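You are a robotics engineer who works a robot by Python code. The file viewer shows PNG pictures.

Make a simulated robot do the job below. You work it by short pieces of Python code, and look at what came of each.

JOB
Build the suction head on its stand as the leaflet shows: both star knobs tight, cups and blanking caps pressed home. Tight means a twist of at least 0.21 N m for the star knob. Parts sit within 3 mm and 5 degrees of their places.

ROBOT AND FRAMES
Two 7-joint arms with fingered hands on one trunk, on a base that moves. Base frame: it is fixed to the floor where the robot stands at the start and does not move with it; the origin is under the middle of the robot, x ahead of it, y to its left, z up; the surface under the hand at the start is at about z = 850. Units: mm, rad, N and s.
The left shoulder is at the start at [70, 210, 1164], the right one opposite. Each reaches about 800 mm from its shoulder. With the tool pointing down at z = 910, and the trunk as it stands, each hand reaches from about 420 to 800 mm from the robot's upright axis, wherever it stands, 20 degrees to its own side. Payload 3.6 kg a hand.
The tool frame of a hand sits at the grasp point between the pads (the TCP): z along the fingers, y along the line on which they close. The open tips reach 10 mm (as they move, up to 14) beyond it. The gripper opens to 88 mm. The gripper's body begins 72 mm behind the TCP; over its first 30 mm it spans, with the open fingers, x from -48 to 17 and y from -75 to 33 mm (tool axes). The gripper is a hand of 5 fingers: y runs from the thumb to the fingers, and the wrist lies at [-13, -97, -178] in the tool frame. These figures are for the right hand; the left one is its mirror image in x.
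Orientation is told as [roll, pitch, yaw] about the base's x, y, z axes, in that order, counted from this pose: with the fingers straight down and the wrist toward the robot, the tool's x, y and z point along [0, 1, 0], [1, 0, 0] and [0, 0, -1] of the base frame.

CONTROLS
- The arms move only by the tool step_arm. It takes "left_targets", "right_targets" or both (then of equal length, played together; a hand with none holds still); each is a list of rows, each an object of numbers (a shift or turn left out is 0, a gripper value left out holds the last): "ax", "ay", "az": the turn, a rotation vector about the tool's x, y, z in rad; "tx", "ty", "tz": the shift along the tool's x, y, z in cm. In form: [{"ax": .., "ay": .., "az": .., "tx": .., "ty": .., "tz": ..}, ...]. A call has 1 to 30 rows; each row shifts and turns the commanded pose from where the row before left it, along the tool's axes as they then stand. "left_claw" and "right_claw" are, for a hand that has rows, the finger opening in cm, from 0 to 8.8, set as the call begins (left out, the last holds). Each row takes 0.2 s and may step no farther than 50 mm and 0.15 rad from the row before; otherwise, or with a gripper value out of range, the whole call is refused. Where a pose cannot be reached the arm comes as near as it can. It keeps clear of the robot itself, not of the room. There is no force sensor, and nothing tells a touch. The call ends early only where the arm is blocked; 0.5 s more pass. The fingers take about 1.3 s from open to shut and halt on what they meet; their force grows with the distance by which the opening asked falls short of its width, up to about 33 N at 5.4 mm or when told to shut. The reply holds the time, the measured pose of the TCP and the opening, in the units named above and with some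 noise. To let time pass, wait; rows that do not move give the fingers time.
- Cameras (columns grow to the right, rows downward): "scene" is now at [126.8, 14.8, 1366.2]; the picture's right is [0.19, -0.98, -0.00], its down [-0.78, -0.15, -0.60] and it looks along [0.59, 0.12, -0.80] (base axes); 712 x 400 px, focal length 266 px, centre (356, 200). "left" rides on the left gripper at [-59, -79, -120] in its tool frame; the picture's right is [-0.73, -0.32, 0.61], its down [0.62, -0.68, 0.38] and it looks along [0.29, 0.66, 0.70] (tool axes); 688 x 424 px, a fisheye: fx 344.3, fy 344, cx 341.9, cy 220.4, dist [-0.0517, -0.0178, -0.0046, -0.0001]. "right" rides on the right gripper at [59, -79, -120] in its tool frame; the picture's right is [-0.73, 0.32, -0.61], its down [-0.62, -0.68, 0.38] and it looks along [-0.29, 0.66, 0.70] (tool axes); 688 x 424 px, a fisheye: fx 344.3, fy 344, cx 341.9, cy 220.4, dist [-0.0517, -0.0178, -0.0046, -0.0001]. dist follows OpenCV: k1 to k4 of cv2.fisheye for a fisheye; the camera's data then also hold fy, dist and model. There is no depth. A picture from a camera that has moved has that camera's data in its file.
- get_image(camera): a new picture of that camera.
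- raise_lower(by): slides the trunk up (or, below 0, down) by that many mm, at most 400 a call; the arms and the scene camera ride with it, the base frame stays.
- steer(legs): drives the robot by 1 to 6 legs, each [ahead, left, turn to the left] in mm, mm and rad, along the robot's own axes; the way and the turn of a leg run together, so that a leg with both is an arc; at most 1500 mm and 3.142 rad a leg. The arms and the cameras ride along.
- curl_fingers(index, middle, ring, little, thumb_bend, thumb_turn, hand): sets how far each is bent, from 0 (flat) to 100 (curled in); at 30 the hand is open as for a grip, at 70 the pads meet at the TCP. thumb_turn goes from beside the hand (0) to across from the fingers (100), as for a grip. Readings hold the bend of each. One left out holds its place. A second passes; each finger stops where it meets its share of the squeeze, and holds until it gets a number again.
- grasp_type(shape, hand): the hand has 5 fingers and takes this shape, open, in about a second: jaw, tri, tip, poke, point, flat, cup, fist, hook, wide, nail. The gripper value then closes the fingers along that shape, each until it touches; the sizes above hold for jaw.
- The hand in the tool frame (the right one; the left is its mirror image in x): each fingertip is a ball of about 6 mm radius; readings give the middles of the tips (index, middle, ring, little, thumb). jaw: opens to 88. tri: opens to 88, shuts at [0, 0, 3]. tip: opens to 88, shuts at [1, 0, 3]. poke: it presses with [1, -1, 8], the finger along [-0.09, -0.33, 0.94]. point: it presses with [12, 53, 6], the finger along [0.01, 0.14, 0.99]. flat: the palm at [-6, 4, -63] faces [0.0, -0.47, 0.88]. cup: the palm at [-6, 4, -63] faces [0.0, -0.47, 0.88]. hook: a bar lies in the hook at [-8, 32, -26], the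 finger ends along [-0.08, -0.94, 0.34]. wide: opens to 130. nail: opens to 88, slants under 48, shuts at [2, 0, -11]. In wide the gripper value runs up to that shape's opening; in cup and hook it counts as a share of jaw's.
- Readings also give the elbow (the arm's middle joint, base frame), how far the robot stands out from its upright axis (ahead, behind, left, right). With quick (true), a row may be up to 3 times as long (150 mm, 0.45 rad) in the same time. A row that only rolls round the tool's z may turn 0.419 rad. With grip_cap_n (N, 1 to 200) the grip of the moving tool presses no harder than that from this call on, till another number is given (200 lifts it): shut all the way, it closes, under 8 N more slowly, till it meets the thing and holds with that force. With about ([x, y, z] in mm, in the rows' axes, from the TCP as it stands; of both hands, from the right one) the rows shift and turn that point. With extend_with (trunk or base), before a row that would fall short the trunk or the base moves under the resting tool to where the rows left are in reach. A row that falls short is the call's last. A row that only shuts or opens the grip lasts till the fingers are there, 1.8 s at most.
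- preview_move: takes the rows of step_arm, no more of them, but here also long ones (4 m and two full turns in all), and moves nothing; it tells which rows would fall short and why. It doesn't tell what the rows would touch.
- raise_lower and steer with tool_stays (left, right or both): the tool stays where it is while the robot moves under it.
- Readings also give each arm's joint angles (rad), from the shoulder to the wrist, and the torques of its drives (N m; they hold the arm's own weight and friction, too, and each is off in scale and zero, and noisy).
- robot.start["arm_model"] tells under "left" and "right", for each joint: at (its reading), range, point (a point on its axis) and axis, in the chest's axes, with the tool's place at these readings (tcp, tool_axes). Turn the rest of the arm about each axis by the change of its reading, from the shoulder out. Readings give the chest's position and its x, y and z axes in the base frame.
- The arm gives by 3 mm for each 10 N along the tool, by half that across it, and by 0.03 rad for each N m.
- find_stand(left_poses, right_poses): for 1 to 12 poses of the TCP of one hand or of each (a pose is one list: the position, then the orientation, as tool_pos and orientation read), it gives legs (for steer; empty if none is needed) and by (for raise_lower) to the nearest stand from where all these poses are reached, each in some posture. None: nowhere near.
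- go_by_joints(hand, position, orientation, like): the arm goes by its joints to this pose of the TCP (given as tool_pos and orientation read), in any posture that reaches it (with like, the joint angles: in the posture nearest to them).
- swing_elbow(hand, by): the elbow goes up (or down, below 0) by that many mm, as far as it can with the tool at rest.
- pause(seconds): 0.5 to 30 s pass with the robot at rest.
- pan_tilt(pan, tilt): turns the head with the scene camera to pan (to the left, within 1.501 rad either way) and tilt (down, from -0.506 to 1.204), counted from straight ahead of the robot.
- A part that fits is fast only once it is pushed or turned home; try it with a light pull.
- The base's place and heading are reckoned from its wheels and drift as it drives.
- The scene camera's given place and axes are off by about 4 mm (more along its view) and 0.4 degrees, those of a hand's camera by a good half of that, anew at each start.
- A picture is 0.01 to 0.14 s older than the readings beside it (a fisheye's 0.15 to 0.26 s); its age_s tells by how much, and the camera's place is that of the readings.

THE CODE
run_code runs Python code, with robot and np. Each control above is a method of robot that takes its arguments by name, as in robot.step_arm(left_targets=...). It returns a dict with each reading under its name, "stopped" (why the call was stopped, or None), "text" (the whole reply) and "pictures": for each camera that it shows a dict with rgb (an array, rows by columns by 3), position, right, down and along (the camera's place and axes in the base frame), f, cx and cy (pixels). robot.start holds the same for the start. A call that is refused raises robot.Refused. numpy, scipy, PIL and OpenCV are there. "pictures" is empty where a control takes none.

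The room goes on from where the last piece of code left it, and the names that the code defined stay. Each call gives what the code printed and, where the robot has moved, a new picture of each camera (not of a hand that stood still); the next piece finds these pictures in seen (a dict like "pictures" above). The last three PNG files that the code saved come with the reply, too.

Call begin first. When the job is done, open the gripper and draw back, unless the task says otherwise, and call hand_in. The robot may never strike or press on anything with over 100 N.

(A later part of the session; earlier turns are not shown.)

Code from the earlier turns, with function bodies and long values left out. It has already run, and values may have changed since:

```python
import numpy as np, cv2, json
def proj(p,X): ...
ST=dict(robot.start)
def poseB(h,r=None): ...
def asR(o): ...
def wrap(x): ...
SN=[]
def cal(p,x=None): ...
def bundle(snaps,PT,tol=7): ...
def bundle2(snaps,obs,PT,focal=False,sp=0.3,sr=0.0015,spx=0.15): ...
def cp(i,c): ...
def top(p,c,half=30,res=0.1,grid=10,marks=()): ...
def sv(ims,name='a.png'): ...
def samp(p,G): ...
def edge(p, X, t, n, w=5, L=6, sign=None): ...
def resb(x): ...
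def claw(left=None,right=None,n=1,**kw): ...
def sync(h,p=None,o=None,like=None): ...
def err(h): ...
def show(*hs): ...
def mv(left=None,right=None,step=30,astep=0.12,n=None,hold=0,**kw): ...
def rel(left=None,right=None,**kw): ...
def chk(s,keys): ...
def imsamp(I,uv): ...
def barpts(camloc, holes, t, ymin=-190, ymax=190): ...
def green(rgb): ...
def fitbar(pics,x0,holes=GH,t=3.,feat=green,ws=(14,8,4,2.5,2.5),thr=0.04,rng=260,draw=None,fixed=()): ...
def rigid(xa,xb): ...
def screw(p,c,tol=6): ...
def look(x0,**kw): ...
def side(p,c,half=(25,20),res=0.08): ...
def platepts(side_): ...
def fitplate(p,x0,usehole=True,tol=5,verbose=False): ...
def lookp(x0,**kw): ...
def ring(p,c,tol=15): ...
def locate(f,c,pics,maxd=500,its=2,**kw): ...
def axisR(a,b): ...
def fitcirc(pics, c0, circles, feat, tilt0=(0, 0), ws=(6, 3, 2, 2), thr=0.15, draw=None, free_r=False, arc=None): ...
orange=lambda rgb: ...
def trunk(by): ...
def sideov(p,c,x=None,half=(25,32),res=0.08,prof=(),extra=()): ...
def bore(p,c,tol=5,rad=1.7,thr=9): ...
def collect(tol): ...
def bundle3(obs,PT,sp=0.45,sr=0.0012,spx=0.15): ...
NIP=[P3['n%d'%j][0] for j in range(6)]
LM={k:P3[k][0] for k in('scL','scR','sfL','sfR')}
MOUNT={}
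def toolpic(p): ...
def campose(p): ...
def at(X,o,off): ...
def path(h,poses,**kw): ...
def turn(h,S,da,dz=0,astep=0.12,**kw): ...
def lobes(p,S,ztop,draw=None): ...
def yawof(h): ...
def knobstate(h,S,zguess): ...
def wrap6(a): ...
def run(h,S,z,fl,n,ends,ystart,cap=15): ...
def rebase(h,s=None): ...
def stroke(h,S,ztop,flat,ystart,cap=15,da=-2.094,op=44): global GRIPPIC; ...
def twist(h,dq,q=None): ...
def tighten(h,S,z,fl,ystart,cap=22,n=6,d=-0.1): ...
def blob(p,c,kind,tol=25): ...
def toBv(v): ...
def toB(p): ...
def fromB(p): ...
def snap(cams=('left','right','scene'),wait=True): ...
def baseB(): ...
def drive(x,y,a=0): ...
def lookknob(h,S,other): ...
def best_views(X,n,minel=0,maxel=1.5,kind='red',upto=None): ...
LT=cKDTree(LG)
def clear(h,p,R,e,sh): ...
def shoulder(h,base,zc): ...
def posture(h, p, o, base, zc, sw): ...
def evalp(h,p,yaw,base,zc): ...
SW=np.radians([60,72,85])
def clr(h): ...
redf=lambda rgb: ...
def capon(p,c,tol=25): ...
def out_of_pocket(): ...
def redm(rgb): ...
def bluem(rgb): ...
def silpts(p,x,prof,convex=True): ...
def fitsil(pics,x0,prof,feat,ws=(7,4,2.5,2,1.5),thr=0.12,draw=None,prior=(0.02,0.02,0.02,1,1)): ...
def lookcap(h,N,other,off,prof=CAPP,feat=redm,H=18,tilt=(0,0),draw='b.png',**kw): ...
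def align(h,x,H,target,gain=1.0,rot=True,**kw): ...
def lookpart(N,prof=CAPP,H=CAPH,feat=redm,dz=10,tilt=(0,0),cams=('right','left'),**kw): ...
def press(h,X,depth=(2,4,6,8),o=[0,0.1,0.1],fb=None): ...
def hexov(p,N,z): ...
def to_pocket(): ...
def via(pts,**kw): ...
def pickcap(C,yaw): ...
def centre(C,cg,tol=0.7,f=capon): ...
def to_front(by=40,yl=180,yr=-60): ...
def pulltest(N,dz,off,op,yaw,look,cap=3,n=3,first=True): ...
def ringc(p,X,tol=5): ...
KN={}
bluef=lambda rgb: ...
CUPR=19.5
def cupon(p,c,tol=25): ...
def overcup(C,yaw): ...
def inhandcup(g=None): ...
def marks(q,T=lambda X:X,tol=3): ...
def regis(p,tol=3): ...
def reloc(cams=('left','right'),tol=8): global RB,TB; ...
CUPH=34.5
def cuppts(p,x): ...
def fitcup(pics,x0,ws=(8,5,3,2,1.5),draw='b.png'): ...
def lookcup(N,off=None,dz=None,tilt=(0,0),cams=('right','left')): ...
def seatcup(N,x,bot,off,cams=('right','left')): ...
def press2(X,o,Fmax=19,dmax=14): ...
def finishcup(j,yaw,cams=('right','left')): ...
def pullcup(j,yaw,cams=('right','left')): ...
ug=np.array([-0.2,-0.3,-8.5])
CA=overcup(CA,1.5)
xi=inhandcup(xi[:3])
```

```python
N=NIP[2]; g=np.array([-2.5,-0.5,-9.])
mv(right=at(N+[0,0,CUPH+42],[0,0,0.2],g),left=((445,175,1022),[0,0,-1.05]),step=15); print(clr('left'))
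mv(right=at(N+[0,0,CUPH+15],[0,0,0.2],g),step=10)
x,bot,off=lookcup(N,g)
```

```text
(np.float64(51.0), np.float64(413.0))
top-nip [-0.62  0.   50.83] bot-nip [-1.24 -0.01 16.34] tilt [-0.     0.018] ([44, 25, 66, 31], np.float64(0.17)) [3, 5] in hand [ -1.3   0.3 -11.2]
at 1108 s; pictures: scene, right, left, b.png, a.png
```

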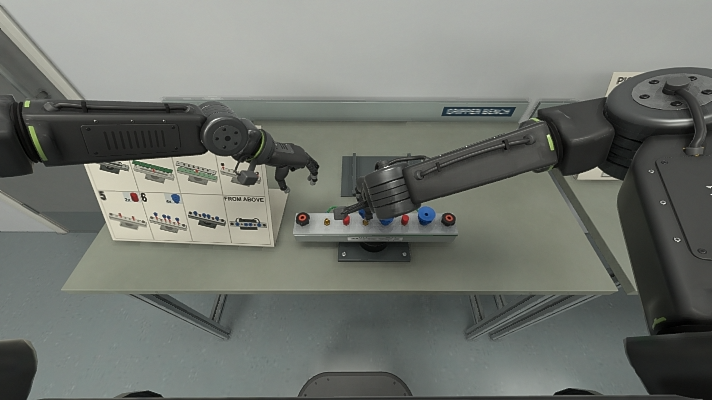

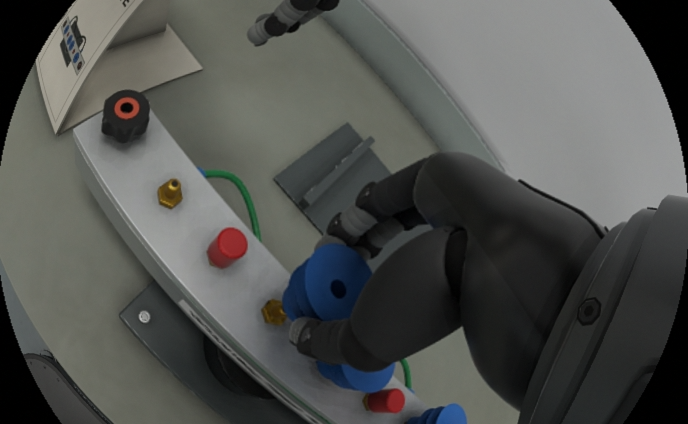

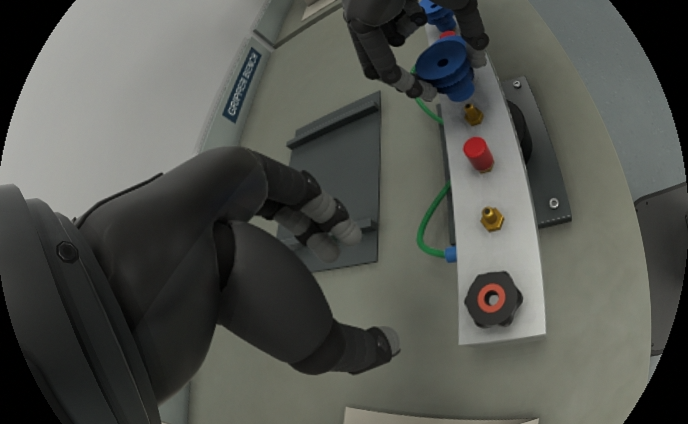

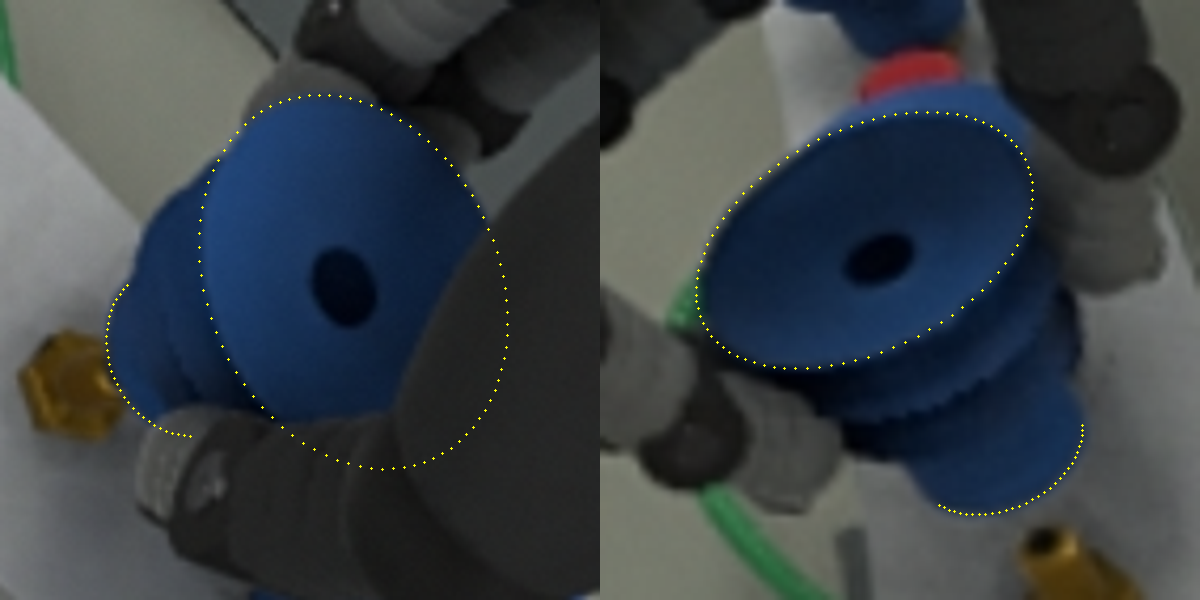

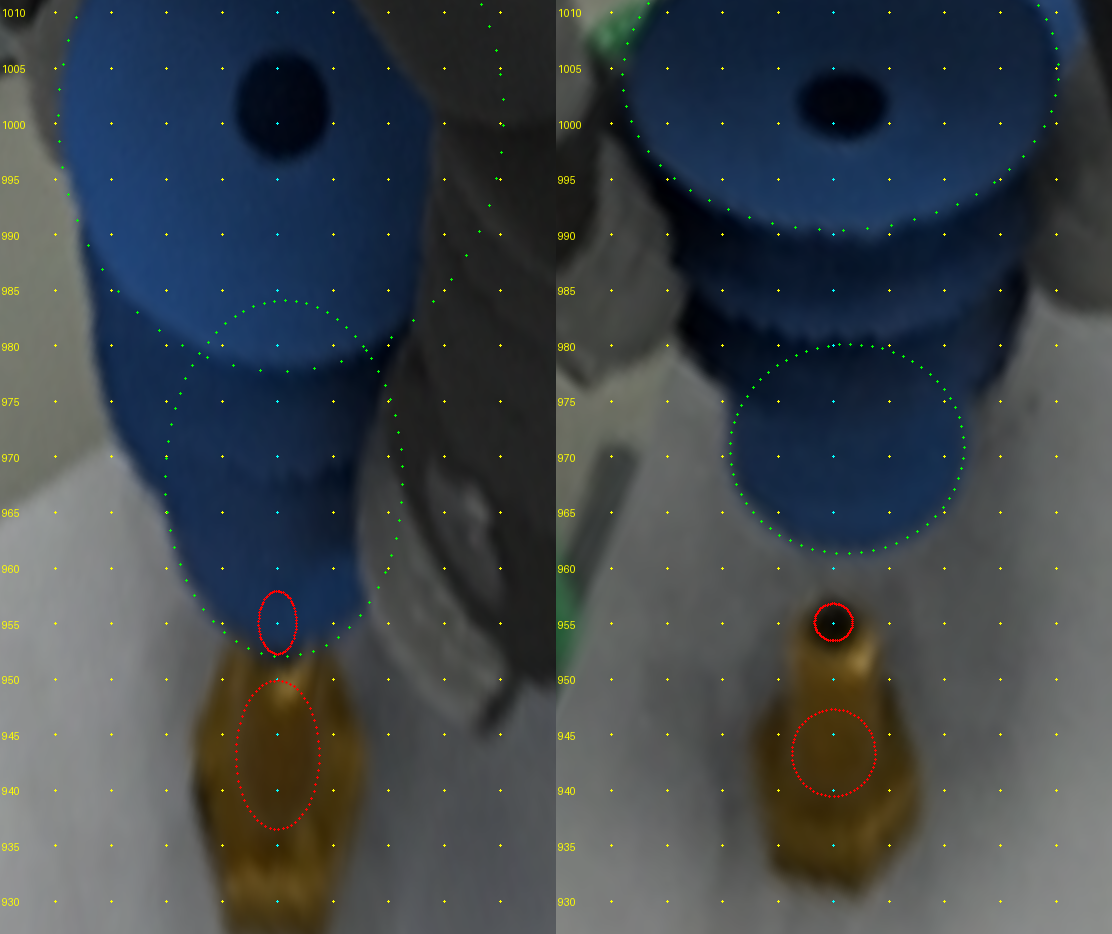

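```python
ft=np.array(ST['right_fingertips']); print(ft)
R=poseB('right')[1]; Pf=N+[0,0,23.5]-R@off
for t in ft: 
    w=Pf+R@t-(NIP[3]+[0,0,23.5]); print(w.round(1),np.hypot(*w[:2]).round(1))
print(CUPR)
```

```text
[[  7.1  18.4   3.6]
 [ -7.   19.3   2.9]
 [-20.5  -4.8 -51.1]
 [-30.9  -5.1 -56.1]
 [  0.7 -22.    1.9]]
[ 15.9  57.9 -14.6] 60.1
[ 19.6  44.3 -13.9] 48.4
[-1.7 26.3 40. ] 26.4
[ 0.  16.1 45. ] 16.1
[-22.4  43.7 -13.1] 49.2
19.5
at 1108 s; pictures: none, as the robot has not moved
```

```python
x,bot,off=seatcup(N,x,bot,off)
```

```text
top-nip [-0.83  1.66 38.5 ] bot-nip [-0.8   1.42  4.  ] tilt [-0.007 -0.001] ([39, 25, 61, 31], np.float64(0.15)) [3, 4] in hand [ -0.3  -1.3 -11.4]
top-nip [ 1.32 -0.32 37.2 ] bot-nip [ 1.27 -0.61  2.7 ] tilt [-0.008  0.001] ([38, 25, 62, 31], np.float64(0.19)) [3, 4] in hand [-1.8 -0.1 -9.9]
top-nip [ 0.23  1.3  36.5 ] bot-nip [0.21 1.07 2.  ] tilt [-0.007  0.001] ([36, 25, 62, 31], np.float64(0.19)) [3, 4] in hand [ -0.7   0.1 -10.8]
top-nip [ 0.58 -0.38 37.68] bot-nip [ 0.57 -0.59  3.18] tilt [-0.006  0.   ] ([38, 25, 61, 31], np.float64(0.2)) [3, 4] in hand [-0.5  1.6 -9.9]
top-nip [ 0.64 -1.59 29.55] bot-nip [ 0.5  -0.49 -4.94] tilt [0.032 0.004] ([35, 26, 61, 31], np.float64(0.2)) [3, 4] in hand [-2.   0.3 -9.6]
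[0.9 0.2 0.1] 24.9
top-nip [ 1.25 -1.85 24.98] bot-nip [ 0.29  0.14 -9.45] tilt [0.058 0.028] ([33, 26, 56, 31], np.float64(0.2)) [3, 4] in hand [-2.6 -0.  -9.3]
[ 0.3 -2.  -0.7] 22.8
at 1117 s; pictures: scene, right, b.png, a.png
```

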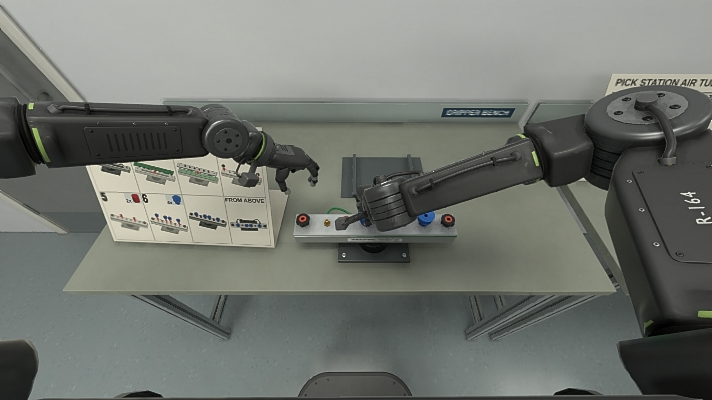

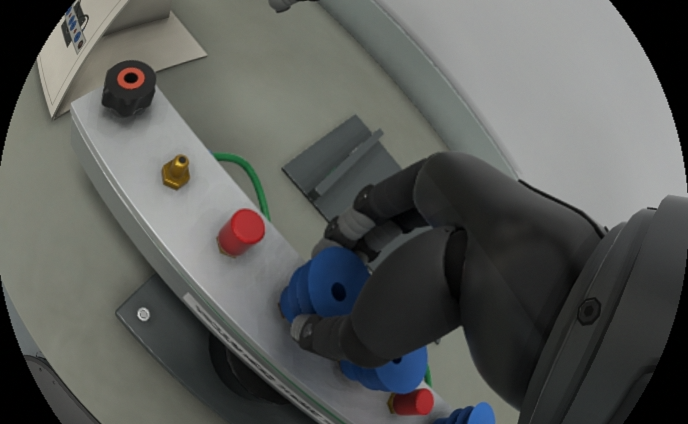

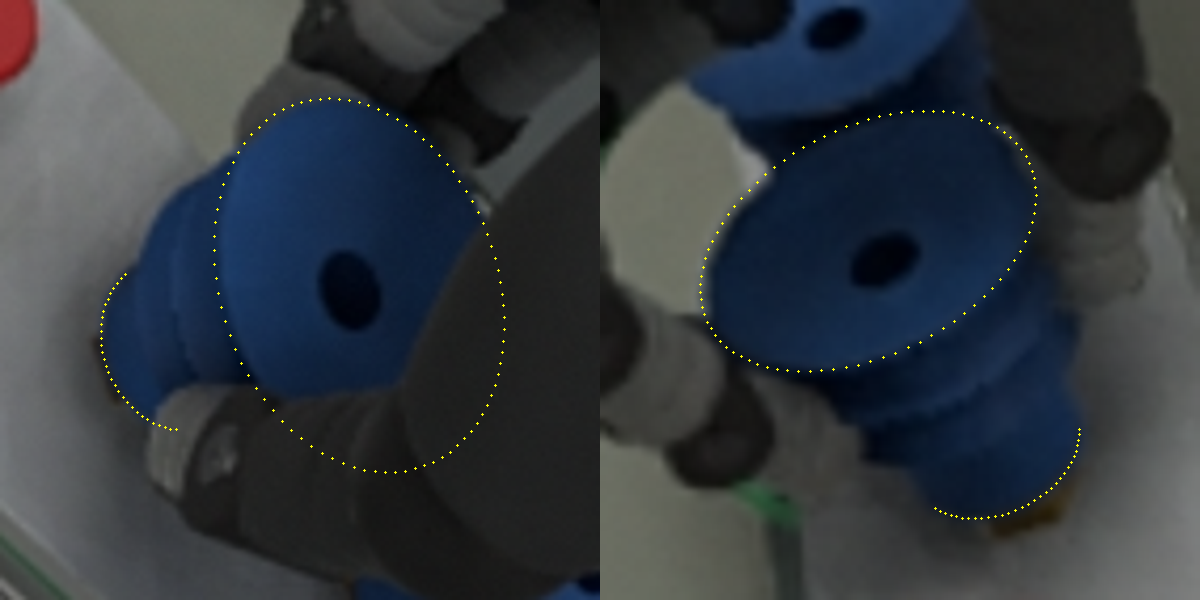

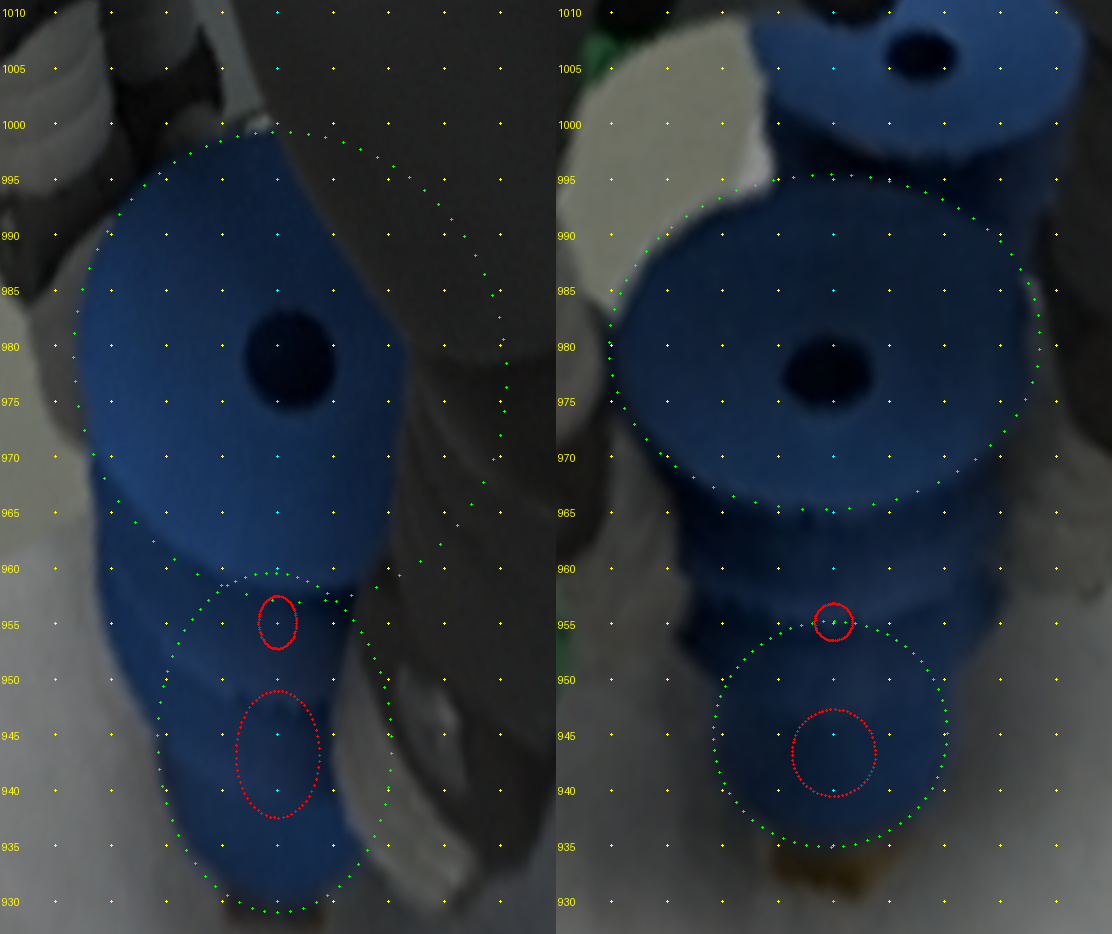

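```python
x,bot,off=finishcup(2,0.15)
```

```text
top-nip [ 0.25 -0.18 22.9 ] bot-nip [ -0.03  -0.17 -11.6 ] tilt [0.    0.008] ([87, 27, 87, 31], np.float64(0.2)) [3, 4] in hand [-0.6 -1.5 29.7]
 d 2 err [-1.1  1.1  2.5] tip-X [0.7 1.3 0.3] F [-2. -1. -2.]
 d 4 err [-0.5  1.1  3.6] tip-X [-0.6  1.1 -0.8] F [-2. -1. -4.]
 d 6 err [-0.8  1.   5.4] tip-X [-1.  1. -1.] F [ -1.  -1. -12.]
 d 8 err [-0.5  1.   7.7] tip-X [-0.6  1.  -0.7] F [ -2.  -2. -16.]
 d 10 err [-0.5  1.   9.6] tip-X [-0.6  1.  -0.8] F [ -5.  -3. -19.]
top-nip [ 0.27 -0.18 23.42] bot-nip [ -0.06   0.07 -11.08] tilt [0.007 0.01 ] ([83, 19, 90, 31], np.float64(0.14)) [3, 4] in hand [ 1.5  2.5 40. ]
at 1134 s; pictures: scene, right, b.png, a.png
```

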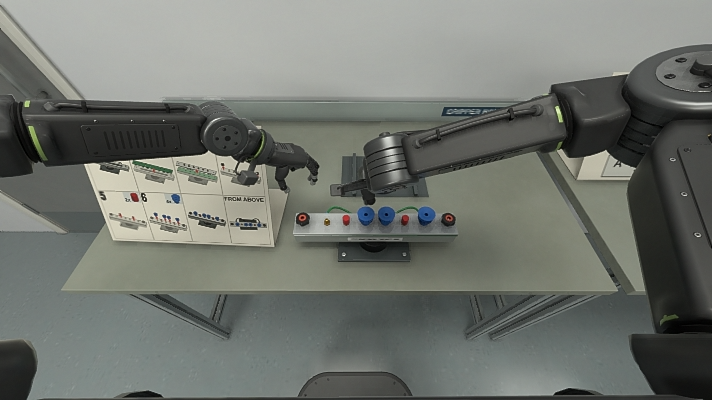

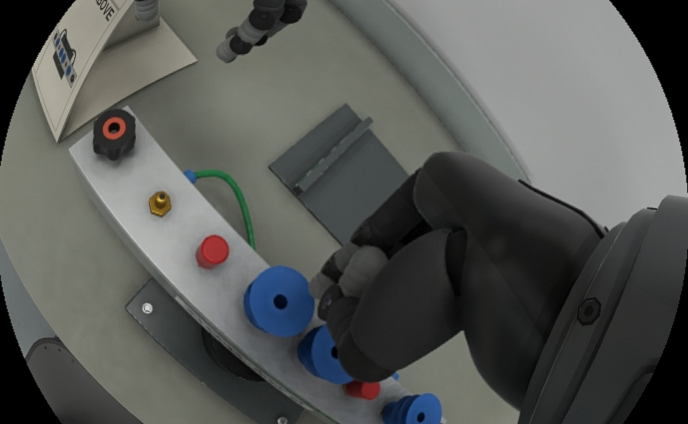

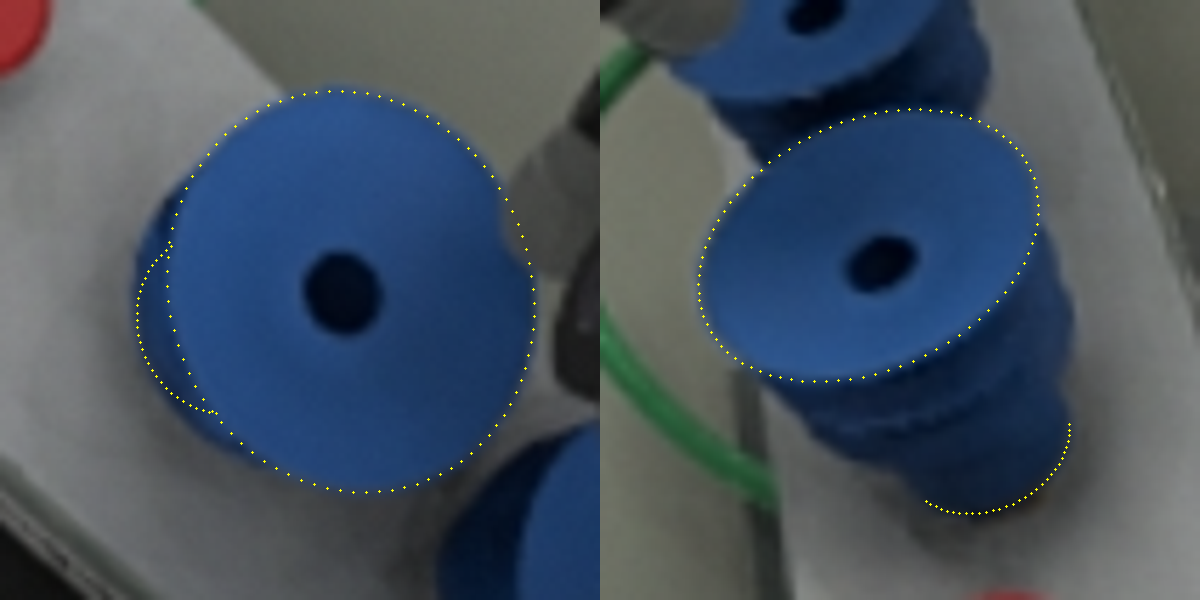

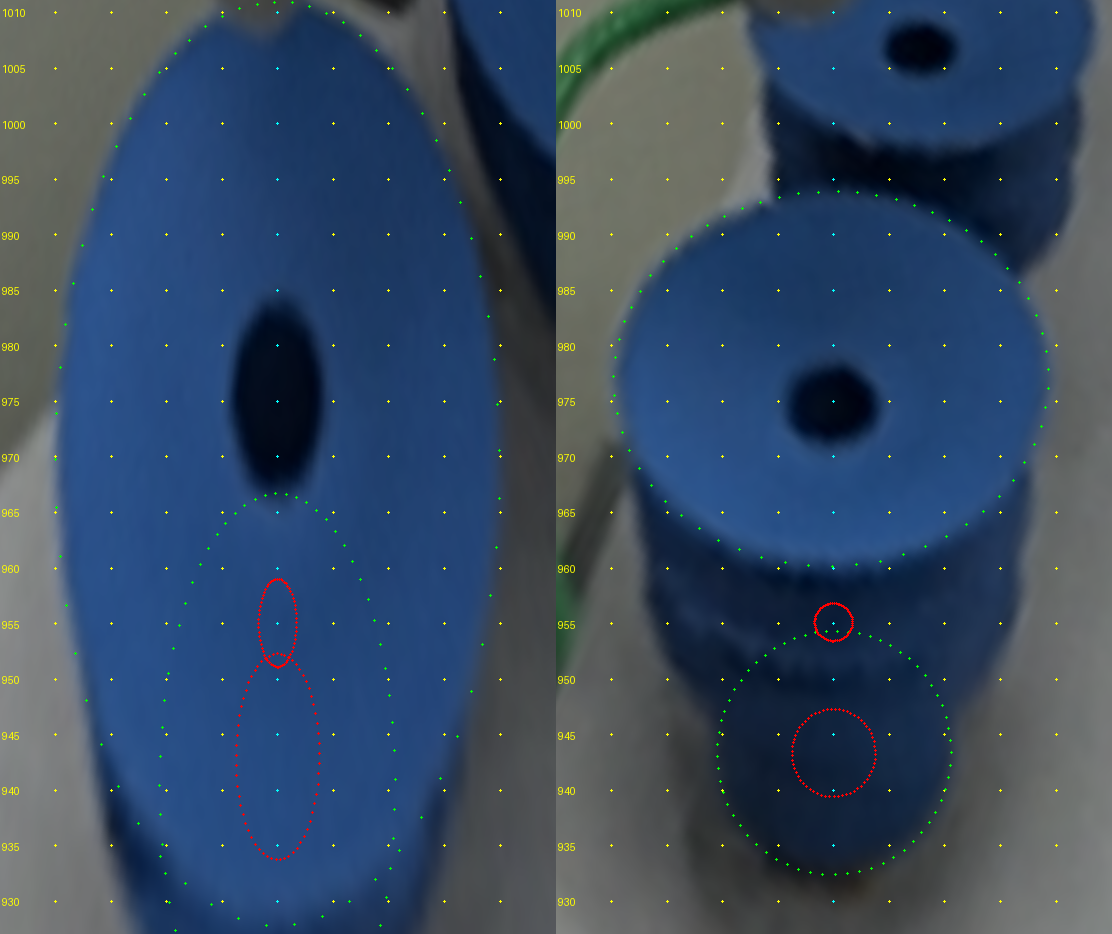

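```python
x,bot,off=pullcup(2,0.12)
```

```text
31.0 [  6.7  19.3   2.8  -7.   21.1   3.2   0.4 -22.1   1.7]
top-nip [ 0.37 -0.36 23.4 ] bot-nip [  0.12  -0.21 -11.1 ] tilt [0.004 0.007] ([46, 26, 73, 31], np.float64(0.15)) [3, 4] in hand [-1.4  0.8 -7.7]
top-nip [ 0.27 -0.28 23.42] bot-nip [ -0.02  -0.08 -11.08] tilt [0.006 0.008] ([52, 26, 72, 31], np.float64(0.15)) [3, 4] in hand [-0.9  0.4 -7. ]
  hand rose 0.7 F [-1.2 -0.6  4.9] 30.9
top-nip [ 0.12 -0.19 23.53] bot-nip [  0.02  -0.12 -10.97] tilt [0.002 0.003] ([39, 27, 76, 31], np.float64(0.16)) [3, 4] in hand [-0.8  0.7 -5.6]
  hand rose 2.2 F [1.3 0.8 4. ] 30.4
top-nip [ 0.34 -0.18 23.44] bot-nip [  0.16  -0.04 -11.06] tilt [0.004 0.005] ([90, 26, 86, 31], np.float64(0.12)) [3, 4] in hand [-1.9  0.3 36.8]
at 1149 s; pictures: scene, right, b.png, a.png
```

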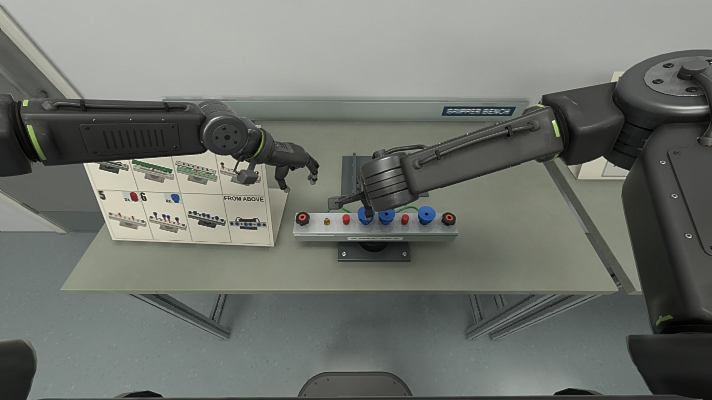

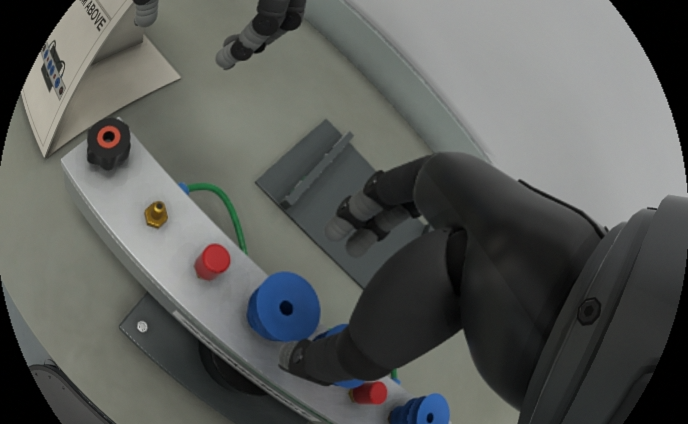

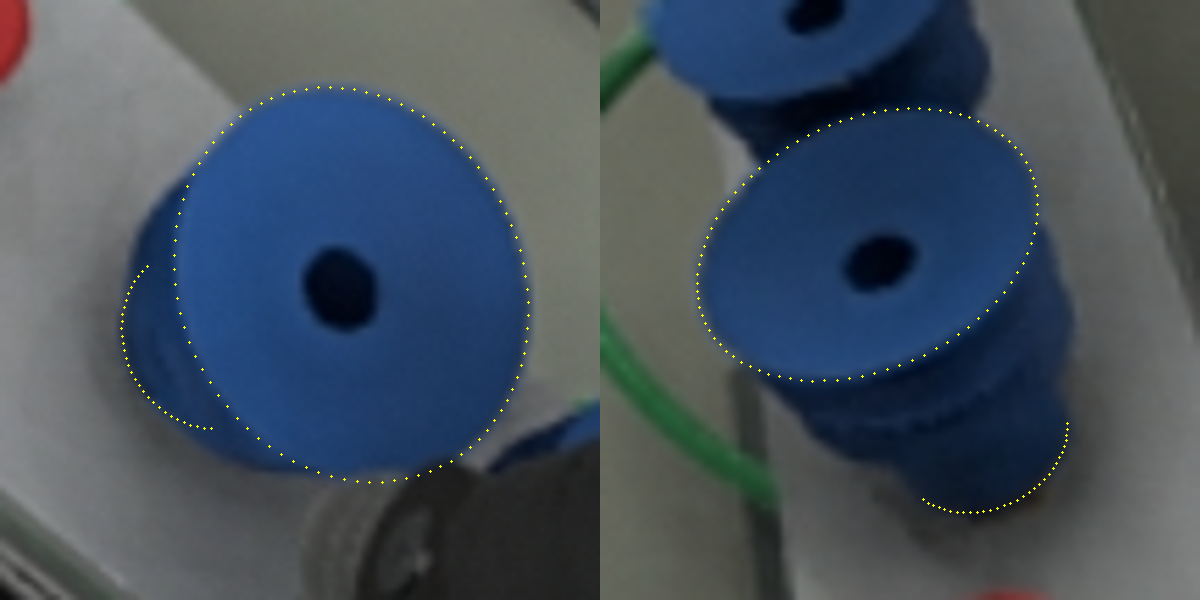

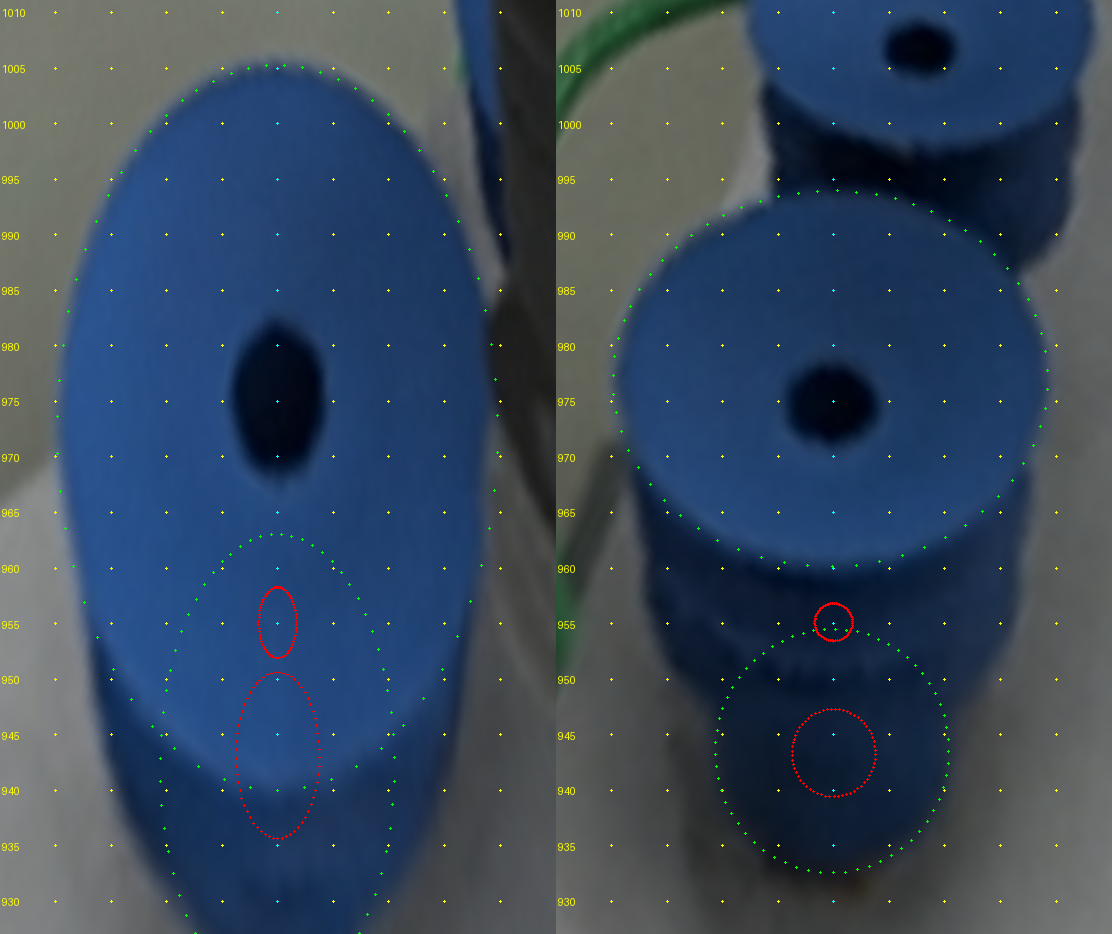

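```python
show()
```

```text
left [ 445.2  175.3 1024.3] [ 0.002 -0.001 -1.051] err [0.2 0.3 2.3] [ 0. -2. -1.] w 43.6 q [ 1.83  0.83 -2.11  1.86  1.75 -0.54 -0.17] elb [ 224.  469. 1308.]
right [ 399.3   30.8 1014.7] [ 0.002 -0.002  0.122] err [-0.9  0.  -0.5] [ 1. -0.  1.] w 54.3 q [ 1.74  0.43 -2.01  2.11  0.83 -1.24  1.79] elb [ 297. -264. 1308.]
at 1149 s; pictures: none, as the robot has not moved
```

```python
def handpts(h,p,R):
    sx=-1 if h=='left' else 1; w=p+R@[-13*sx,-97,-178]; t=np.linspace(0,1,8)[:,None]
    P=np.vstack([w+t*(p-w),[p+R@[65*sx,-85,-130]],[p+R@[0,45,-40]],[p+R@[0,-40,-40]],[p+R@[-30*sx,10,-60]]]); return P,np.r_[np.linspace(55,25,8),35,22,22,30]
N=NIP[0]; yr=0.15
pr,Rr=at(N+[0,0,CUPH+5],[0,0,yr],np.array([0,0,-9.])); PR=[handpts('right',pr+[0,0,dz],Rr) for dz in(-20,10,50)]
PRp=np.vstack([a for a,b in PR]); PRr=np.concatenate([b for a,b in PR])
camR=pr+Rr@MOUNT['right'][0]; tgt=N+[0,0,15]
base=np.array([-100,115,0.]); zc=ST['chest position'][2]
rng=np.random.default_rng(0); out=[]
p0=dict(SN[-1]['left'])
for i in range(20000):
    p=rng.uniform([230,130,930],[420,300,1060]); o=np.array([rng.uniform(-0.4,0.4),rng.uniform(-0.9,0.1),rng.uniform(-1.3,0)]); R=asR(o)
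    t,M=MOUNT['left']; c=p+R@t; A=R@M; D=tgt-c; d=np.linalg.norm(D)
    if d>230: continue
    q=dict(p0); q['position']=c; q['right'],q['down'],q['along']=A.T
    U=proj(q,np.array([N+[0,0,50],N-[0,0,12],list(KN.values())[0],list(KN.values())[1]]))
    if not(np.all(U[:2,0]>400) and np.all(U[:2,0]<600) and np.all(U[:2,1]>50) and np.all(U[:2,1]<330)): continue
    ang=np.arccos((D/d)@((tgt-camR)/np.linalg.norm(tgt-camR)))
    if ang<0.6: continue
    P,r=handpts('left',p,R); cl=(np.linalg.norm(P[:,None]-PRp[None],axis=2)-r[:,None]-PRr[None]).min(); lf=(LT.query(P)[0]-r).min()
    # assembly box
    b=np.linalg.norm(np.maximum(np.maximum([370,-180,850]-P,P-[432,192,965]),0),axis=1)-r
    if min(cl,lf,b.min())<25: continue
    rr_=posture('left',p,o,base,zc,SW)
    if rr_ is None or rr_[0].max()<0.15: continue
    out.append((min(cl,lf,b.min(),45)+ang*40-d*0.1,p.round(0),o.round(2),round(ang,2),round(d),round(cl),round(lf),round(b.min()),rr_[0].round(2),U[:2].round(0).ravel(),np.degrees([np.arctan2(-D[1],-D[0]),np.arcsin(-D[2]/d)]).round(0)))
out.sort(key=lambda a:-a[0]); print(len(out),SW,KN,LM)
for a in out[:12]: print(*a)
```

```text
55 [1.047 1.257 1.484] {'L': array([400.8, 173.9, 961. ]), 'R': array([ 400.9, -162.1,  961. ])} {'scL': array([355.88 ,  80.869, 865.794]), 'scR': array([355.766, -69.113, 866.142]), 'sfL': array([446.065,  80.877, 865.79 ]), 'sfR': array([445.769, -69.147, 865.982])}
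55.235469042880666 [367. 271. 980.] [ 0.16 -0.82 -0.38] 0.83 229 67 54 55 [0.03 0.17 0.28] [490.  66. 557. 135.] [145.   7.]
50.55389450724198 [382. 252. 978.] [ 0.23 -0.9  -0.48] 0.89 210 60 39 36 [0.01 0.16 0.32] [473.  78. 549. 149.] [146.   3.]
49.46151200554133 [ 391.  271. 1009.] [ 0.13 -0.77 -0.48] 0.69 230 68 47 65 [0.1  0.28 0.28] [523.  95. 581. 167.] [138.  16.]
49.35412458279351 [ 397.  246. 1007.] [ 0.15 -0.88 -0.75] 0.79 230 59 41 43 [0.18 0.43 0.43] [490. 141. 551. 210.] [133.  11.]
48.717792198151066 [ 395.  254. 1000.] [ 0.14 -0.9  -0.44] 0.77 208 64 39 47 [0.13 0.27 0.35] [517. 102. 584. 181.] [142.  11.]
47.8742639035238 [377. 251. 969.] [ 0.12 -0.81 -0.32] 0.85 207 66 40 35 [-0.04  0.08  0.23] [470.  63. 544. 140.] [149.   5.]
47.22854392823864 [374. 250. 960.] [ 0.05 -0.86 -0.48] 0.92 229 70 37 33 [0.2  0.43 0.43] [451.  88. 514. 159.] [142.   2.]
47.13740619743608 [ 402.  244. 1009.] [ 0.18 -0.89 -0.56] 0.74 207 59 38 44 [0.15 0.37 0.37] [513. 122. 581. 199.] [140.  13.]
46.831996633792485 [363. 251. 953.] [-0.09 -0.8  -0.21] 0.88 222 75 44 34 [0.04 0.18 0.34] [467.  71. 525. 151.] [149.   4.]
45.63088663513243 [391. 271. 997.] [-0.26 -0.76 -0.16] 0.67 229 65 42 61 [0.14 0.33 0.33] [555. 126. 590. 213.] [137.  17.]
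45.15645404775579 [ 416.  239. 1033.] [ 0.25 -0.84 -0.92] 0.7 227 62 40 58 [0.16 0.46 0.46] [511. 160. 573. 225.] [128.  19.]
45.10740465298096 [387. 250. 964.] [ 0.02 -0.89 -0.2 ] 0.9 193 75 28 33 [-0.12  0.01  0.16] [489.  59. 562. 146.] [149.   2.]
at 1149 s; pictures: none, as the robot has not moved
```

```python
mv(left=((430,165,1080),[0,0,-0.7]),right=((405,-40,1075),[0,0,0.15]),step=20); print(clr('left'))
to_pocket(); show()
via([((690,400,1230),1.55)])
s=snap(('right','scene')); rebase('right',s)
b=baseB(); zc=ST['chest position'][2]; print(b,zc)
for yaw in (0.9,1.1,1.25,1.4,1.55):
    for P_ in((780,410,1100),(800,410,1000),(811,410,940),(811,410,877)):
        r=evalp('right',np.array(P_,float),yaw,b,zc); print(yaw,P_,None if r is None else (r[0].round(2),r[1].ravel()))
```

```text
(np.float64(76.0), np.float64(434.0))
base [-64.153 152.177   0.906]
base [123.068 152.258   0.922]
(np.float64(307.0), np.float64(619.0)) (np.float64(124.0), np.float64(234.0)) [ 119.888  151.947 1271.   ]
left [ 242.1  639.  1261.4] [0.002 0.002 0.616] err [ 0.3 -0.7 -0.3] [-0.  1.  1.] w 43.6 q [ 2.4   1.06 -1.95  2.1   1.66 -1.19  0.74] elb [-135.  585. 1395.]
right [ 575.3  407.7 1258.3] [0.    0.    1.412] err [ 0.1 -0.  -0.3] [-2. -1. -1.] w 54.3 q [ 2.26  1.1  -1.84  2.    1.74 -1.17  0.44] elb [ 616.   27. 1369.]
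[ 690  400 1230] (np.float64(168.0), np.float64(164.0)) [ 2.08  1.14 -1.8   1.62  1.89 -1.15 -0.15]
[123.068 152.258   0.922] 1271.8
0.9 (780, 410, 1100) (array([0.04, 0.35, 0.46]), array([140.,  80., 140.,  80., 140.,  80.]))
0.9 (800, 410, 1000) (array([0.22, 0.55, 0.63]), array([119.,  60., 119.,  60., 119.,  60.]))
0.9 (811, 410, 940) (array([0.35, 0.68, 0.74]), array([130.,  49., 126.,  49., 119.,  49.]))
0.9 (811, 410, 877) (array([0.47, 0.78, 0.85]), array([104.,  34., 103.,  34.,  99.,  34.]))
1.1 (780, 410, 1100) (array([0.04, 0.36, 0.53]), array([147.,  79., 147.,  79., 147.,  79.]))
1.1 (800, 410, 1000) (array([0.23, 0.57, 0.68]), array([127.,  59., 127.,  59., 127.,  59.]))
1.1 (811, 410, 940) (array([0.37, 0.7 , 0.78]), array([137.,  48., 132.,  48., 126.,  48.]))
1.1 (811, 410, 877) (array([0.5 , 0.8 , 0.88]), array([109.,  33., 107.,  33., 103.,  33.]))
1.25 (780, 410, 1100) (array([0.05, 0.36, 0.54]), array([153.,  78., 153.,  78., 153.,  78.]))
1.25 (800, 410, 1000) (array([0.25, 0.58, 0.68]), array([135.,  58., 135.,  58., 135.,  58.]))
1.25 (811, 410, 940) (array([0.4 , 0.71, 0.76]), array([139.,  47., 135.,  47., 129.,  47.]))
1.25 (811, 410, 877) (array([0.52, 0.81, 0.85]), array([109.,  32., 107.,  32., 103.,  32.]))
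1.4 (780, 410, 1100) (array([0.07, 0.38, 0.52]), array([162.,  79., 162.,  79., 162.,  79.]))
1.4 (800, 410, 1000) (array([0.28, 0.6 , 0.65]), array([146.,  59., 146.,  59., 146.,  59.]))
1.4 (811, 410, 940) (array([0.42, 0.73, 0.71]), array([138.,  48., 134.,  48., 127.,  48.]))
1.4 (811, 410, 877) (array([0.34, 0.64, 0.77]), array([101.,  33., 100.,  33.,  96.,  33.]))
1.55 (780, 410, 1100) (array([0.1 , 0.41, 0.47]), array([172.,  74., 172.,  74., 172.,  74.]))
1.55 (800, 410, 1000) (array([0.31, 0.62, 0.58]), array([158.,  54., 156.,  54., 147.,  54.]))
1.55 (811, 410, 940) (array([0.3 , 0.58, 0.62]), array([129.,  43., 125.,  43., 118.,  43.]))
1.55 (811, 410, 877) (array([0.21, 0.48, 0.65]), array([87., 34., 85., 34., 82., 34.]))
at 1166 s; pictures: scene, right, left
```

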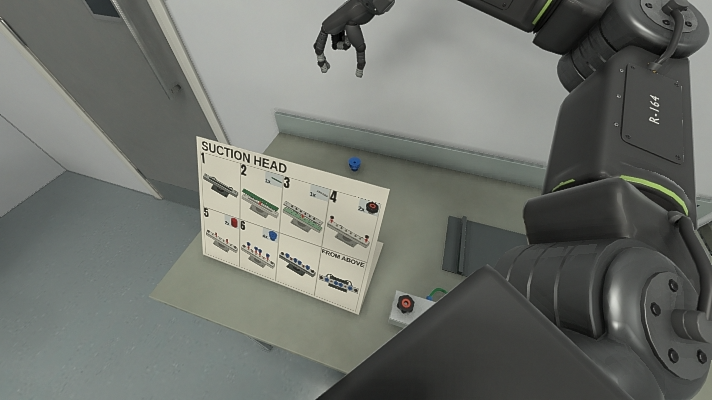

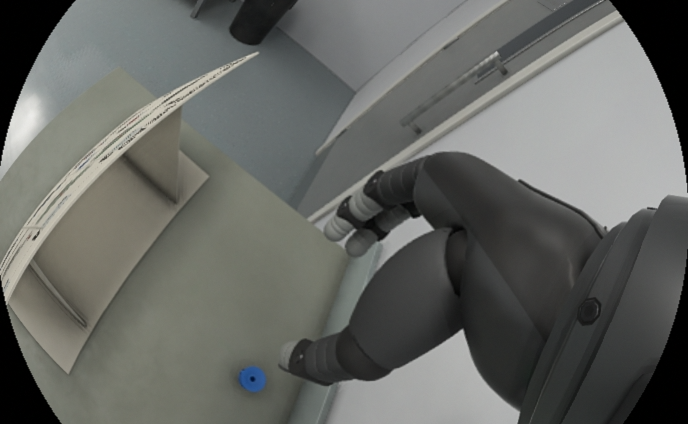

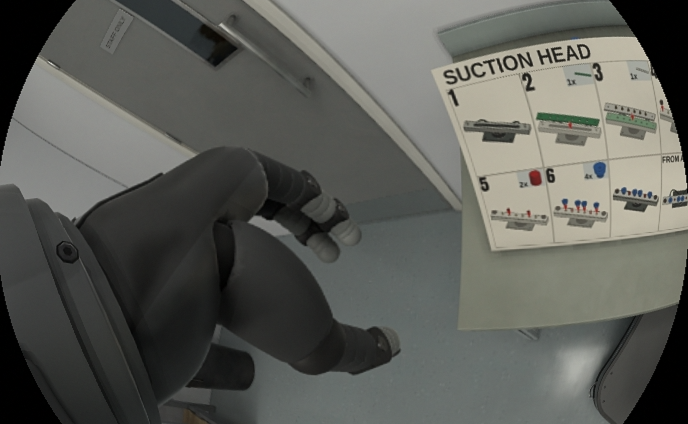

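```python
via([((750,405,1140),1.4),((785,410,1020),1.3)])
s=snap(('right',)); rebase('right',s)
x,q=cupon(cal(s['right']),np.array([811,410,885.]),tol=35); print(x,q); CD=x[:3]; show('right')
```

```text
[ 750  405 1140] (np.float64(165.0), np.float64(108.0)) [ 1.92  1.15 -1.9   1.51  1.82 -0.93 -0.17]
[ 785  410 1020] (np.float64(126.0), np.float64(74.0)) [ 1.66  1.07 -1.97  1.35  1.81 -0.63 -0.2 ]
[808.135 415.365 885.      0.119  -0.378   0.005] (67, np.float64(0.35))
right [ 784.9  408.3 1016.4] [-0.003  0.003  1.305] err [-0.2  0.3  0.3] [-1.  1. -2.] w 54.3 q [ 1.66  1.06 -1.97  1.35  1.81 -0.63 -0.2 ] elb [ 636.   63. 1280.]
at 1170 s; pictures: scene, right
```

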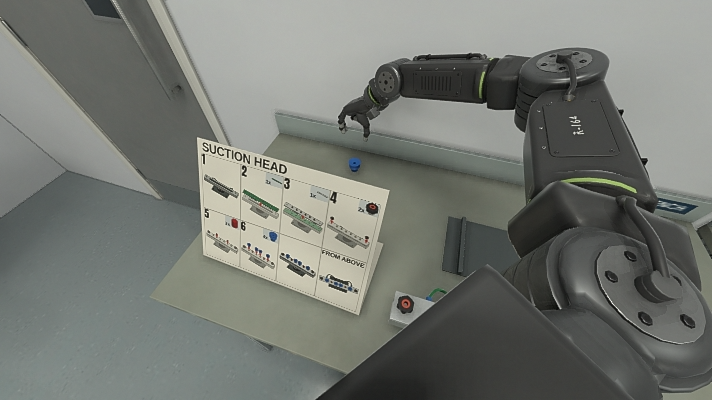

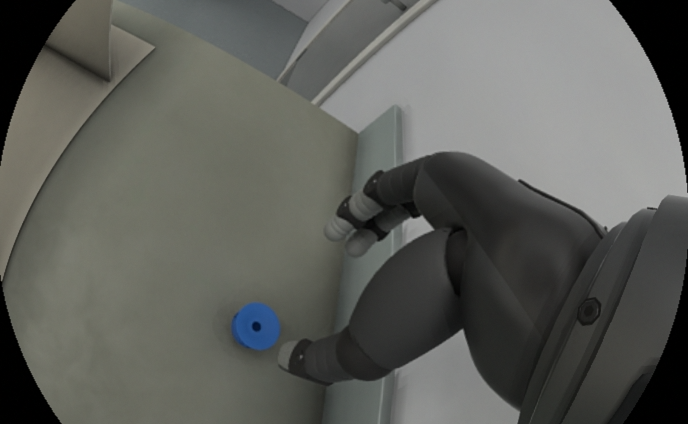

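```python
mv(right=at(CD+[0,0,65],[0,0,1.25],ug),step=20); print(clr('right'))
CD=overcup(CD,1.25); show('right')
```

```text
(np.float64(134.0), np.float64(51.0))
[810.809 416.538 885.      0.008  -0.008   0.002] (53, np.float64(0.05))
(np.float64(114.0), np.float64(46.0))
[810.299 416.368 885.      0.006  -0.01    0.003] (52, np.float64(0.09))
(np.float64(98.0), np.float64(33.0))
[809.207 415.607 885.      0.124  -0.035  -0.019] (36, np.float64(0.16)) [ 0.252 -1.265 -6.905]
[811.067 417.664 885.      0.026  -0.007   0.001] (33, np.float64(0.07)) [-1.184  0.726 -8.132]
[807.826 415.038 885.      0.183  -0.03   -0.036] (36, np.float64(0.23)) [ 1.466 -2.747 -9.213]
right [809.4 414.9 876.1] [-0.003  0.004  1.247] err [1.1 0.1 0.8] [-5. -2. -3.] w 55.9 q [ 1.26  0.84 -1.84  0.91  2.08 -0.45 -0.53] elb [ 624.  120. 1195.]
at 1178 s; pictures: scene, right
```

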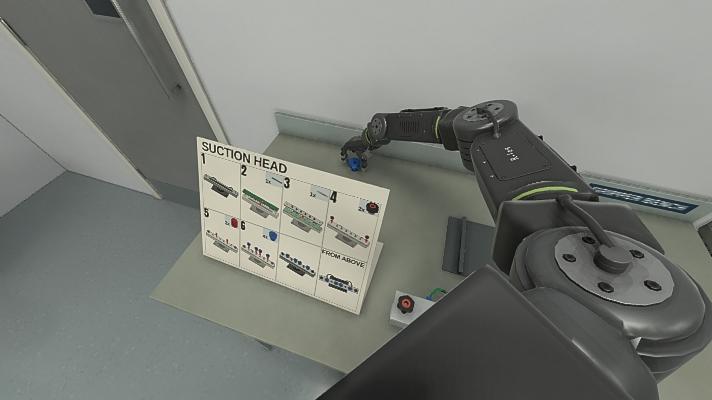

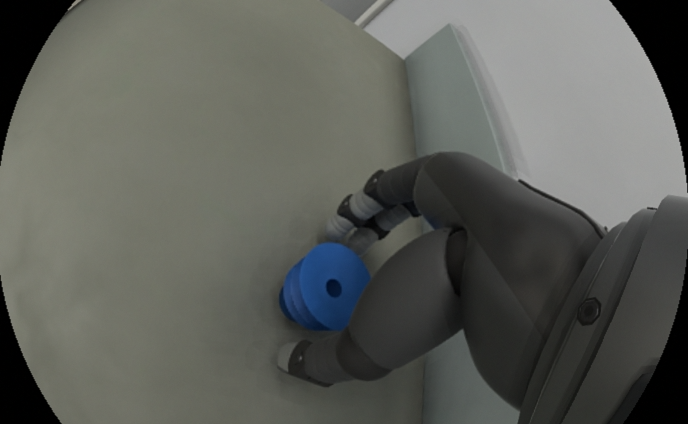

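```python
def cupon2(p,c):
    best=None
    for d in ([0,0,0],[1,0,0],[-1,0,0],[0,1,0],[0,-1,0]):
        x,q=fitcirc([p],np.array(c,float)+d,[(CUPR,0,1)],bluef,free_r='z',ws=(3,2,2)); sc_=q[1]+abs(x[5])*5+np.hypot(x[3],x[4])
        if best is None or sc_<best[0]: best=(sc_,x,q)
    return best[1:]
CD=centre(np.array([810.8,417,885.]),ug,tol=0.8,f=cupon2)
```

```text
[809.066 415.803 885.      0.026  -0.007  -0.012] (33, np.float64(0.08)) [-0.729  0.479 -9.392]
[810.931 416.446 885.      0.035  -0.012  -0.01 ] (33, np.float64(0.11)) [-0.807  0.152 -8.754]
at 1180 s; pictures: scene
```

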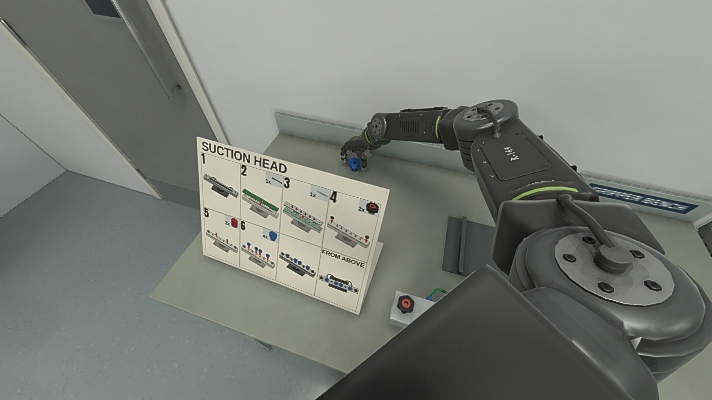

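```python
rel(right=poseB('right')[1]@[-0.6,0,0])
claw(right=28,grip_cap_n=5,n=7); xi=inhandcup()
rel(right=(0,0,20),step=7); xi=inhandcup()
```

```text
in hand [-6.197 11.33   7.105 -0.19  -0.109 -0.   ] (40, np.float64(0.23)) 29.9 [  8.1  19.2   3.2  -7.5  20.1   3.3   0.  -22.6   2.5]
in hand [-5.981 11.15   9.23  -0.396 -0.114 -0.   ] (43, np.float64(0.4)) 29.9 [  8.1  19.2   3.2  -7.5  20.1   3.3   0.  -22.6   2.5]
at 1185 s; pictures: scene, right, a.png
```

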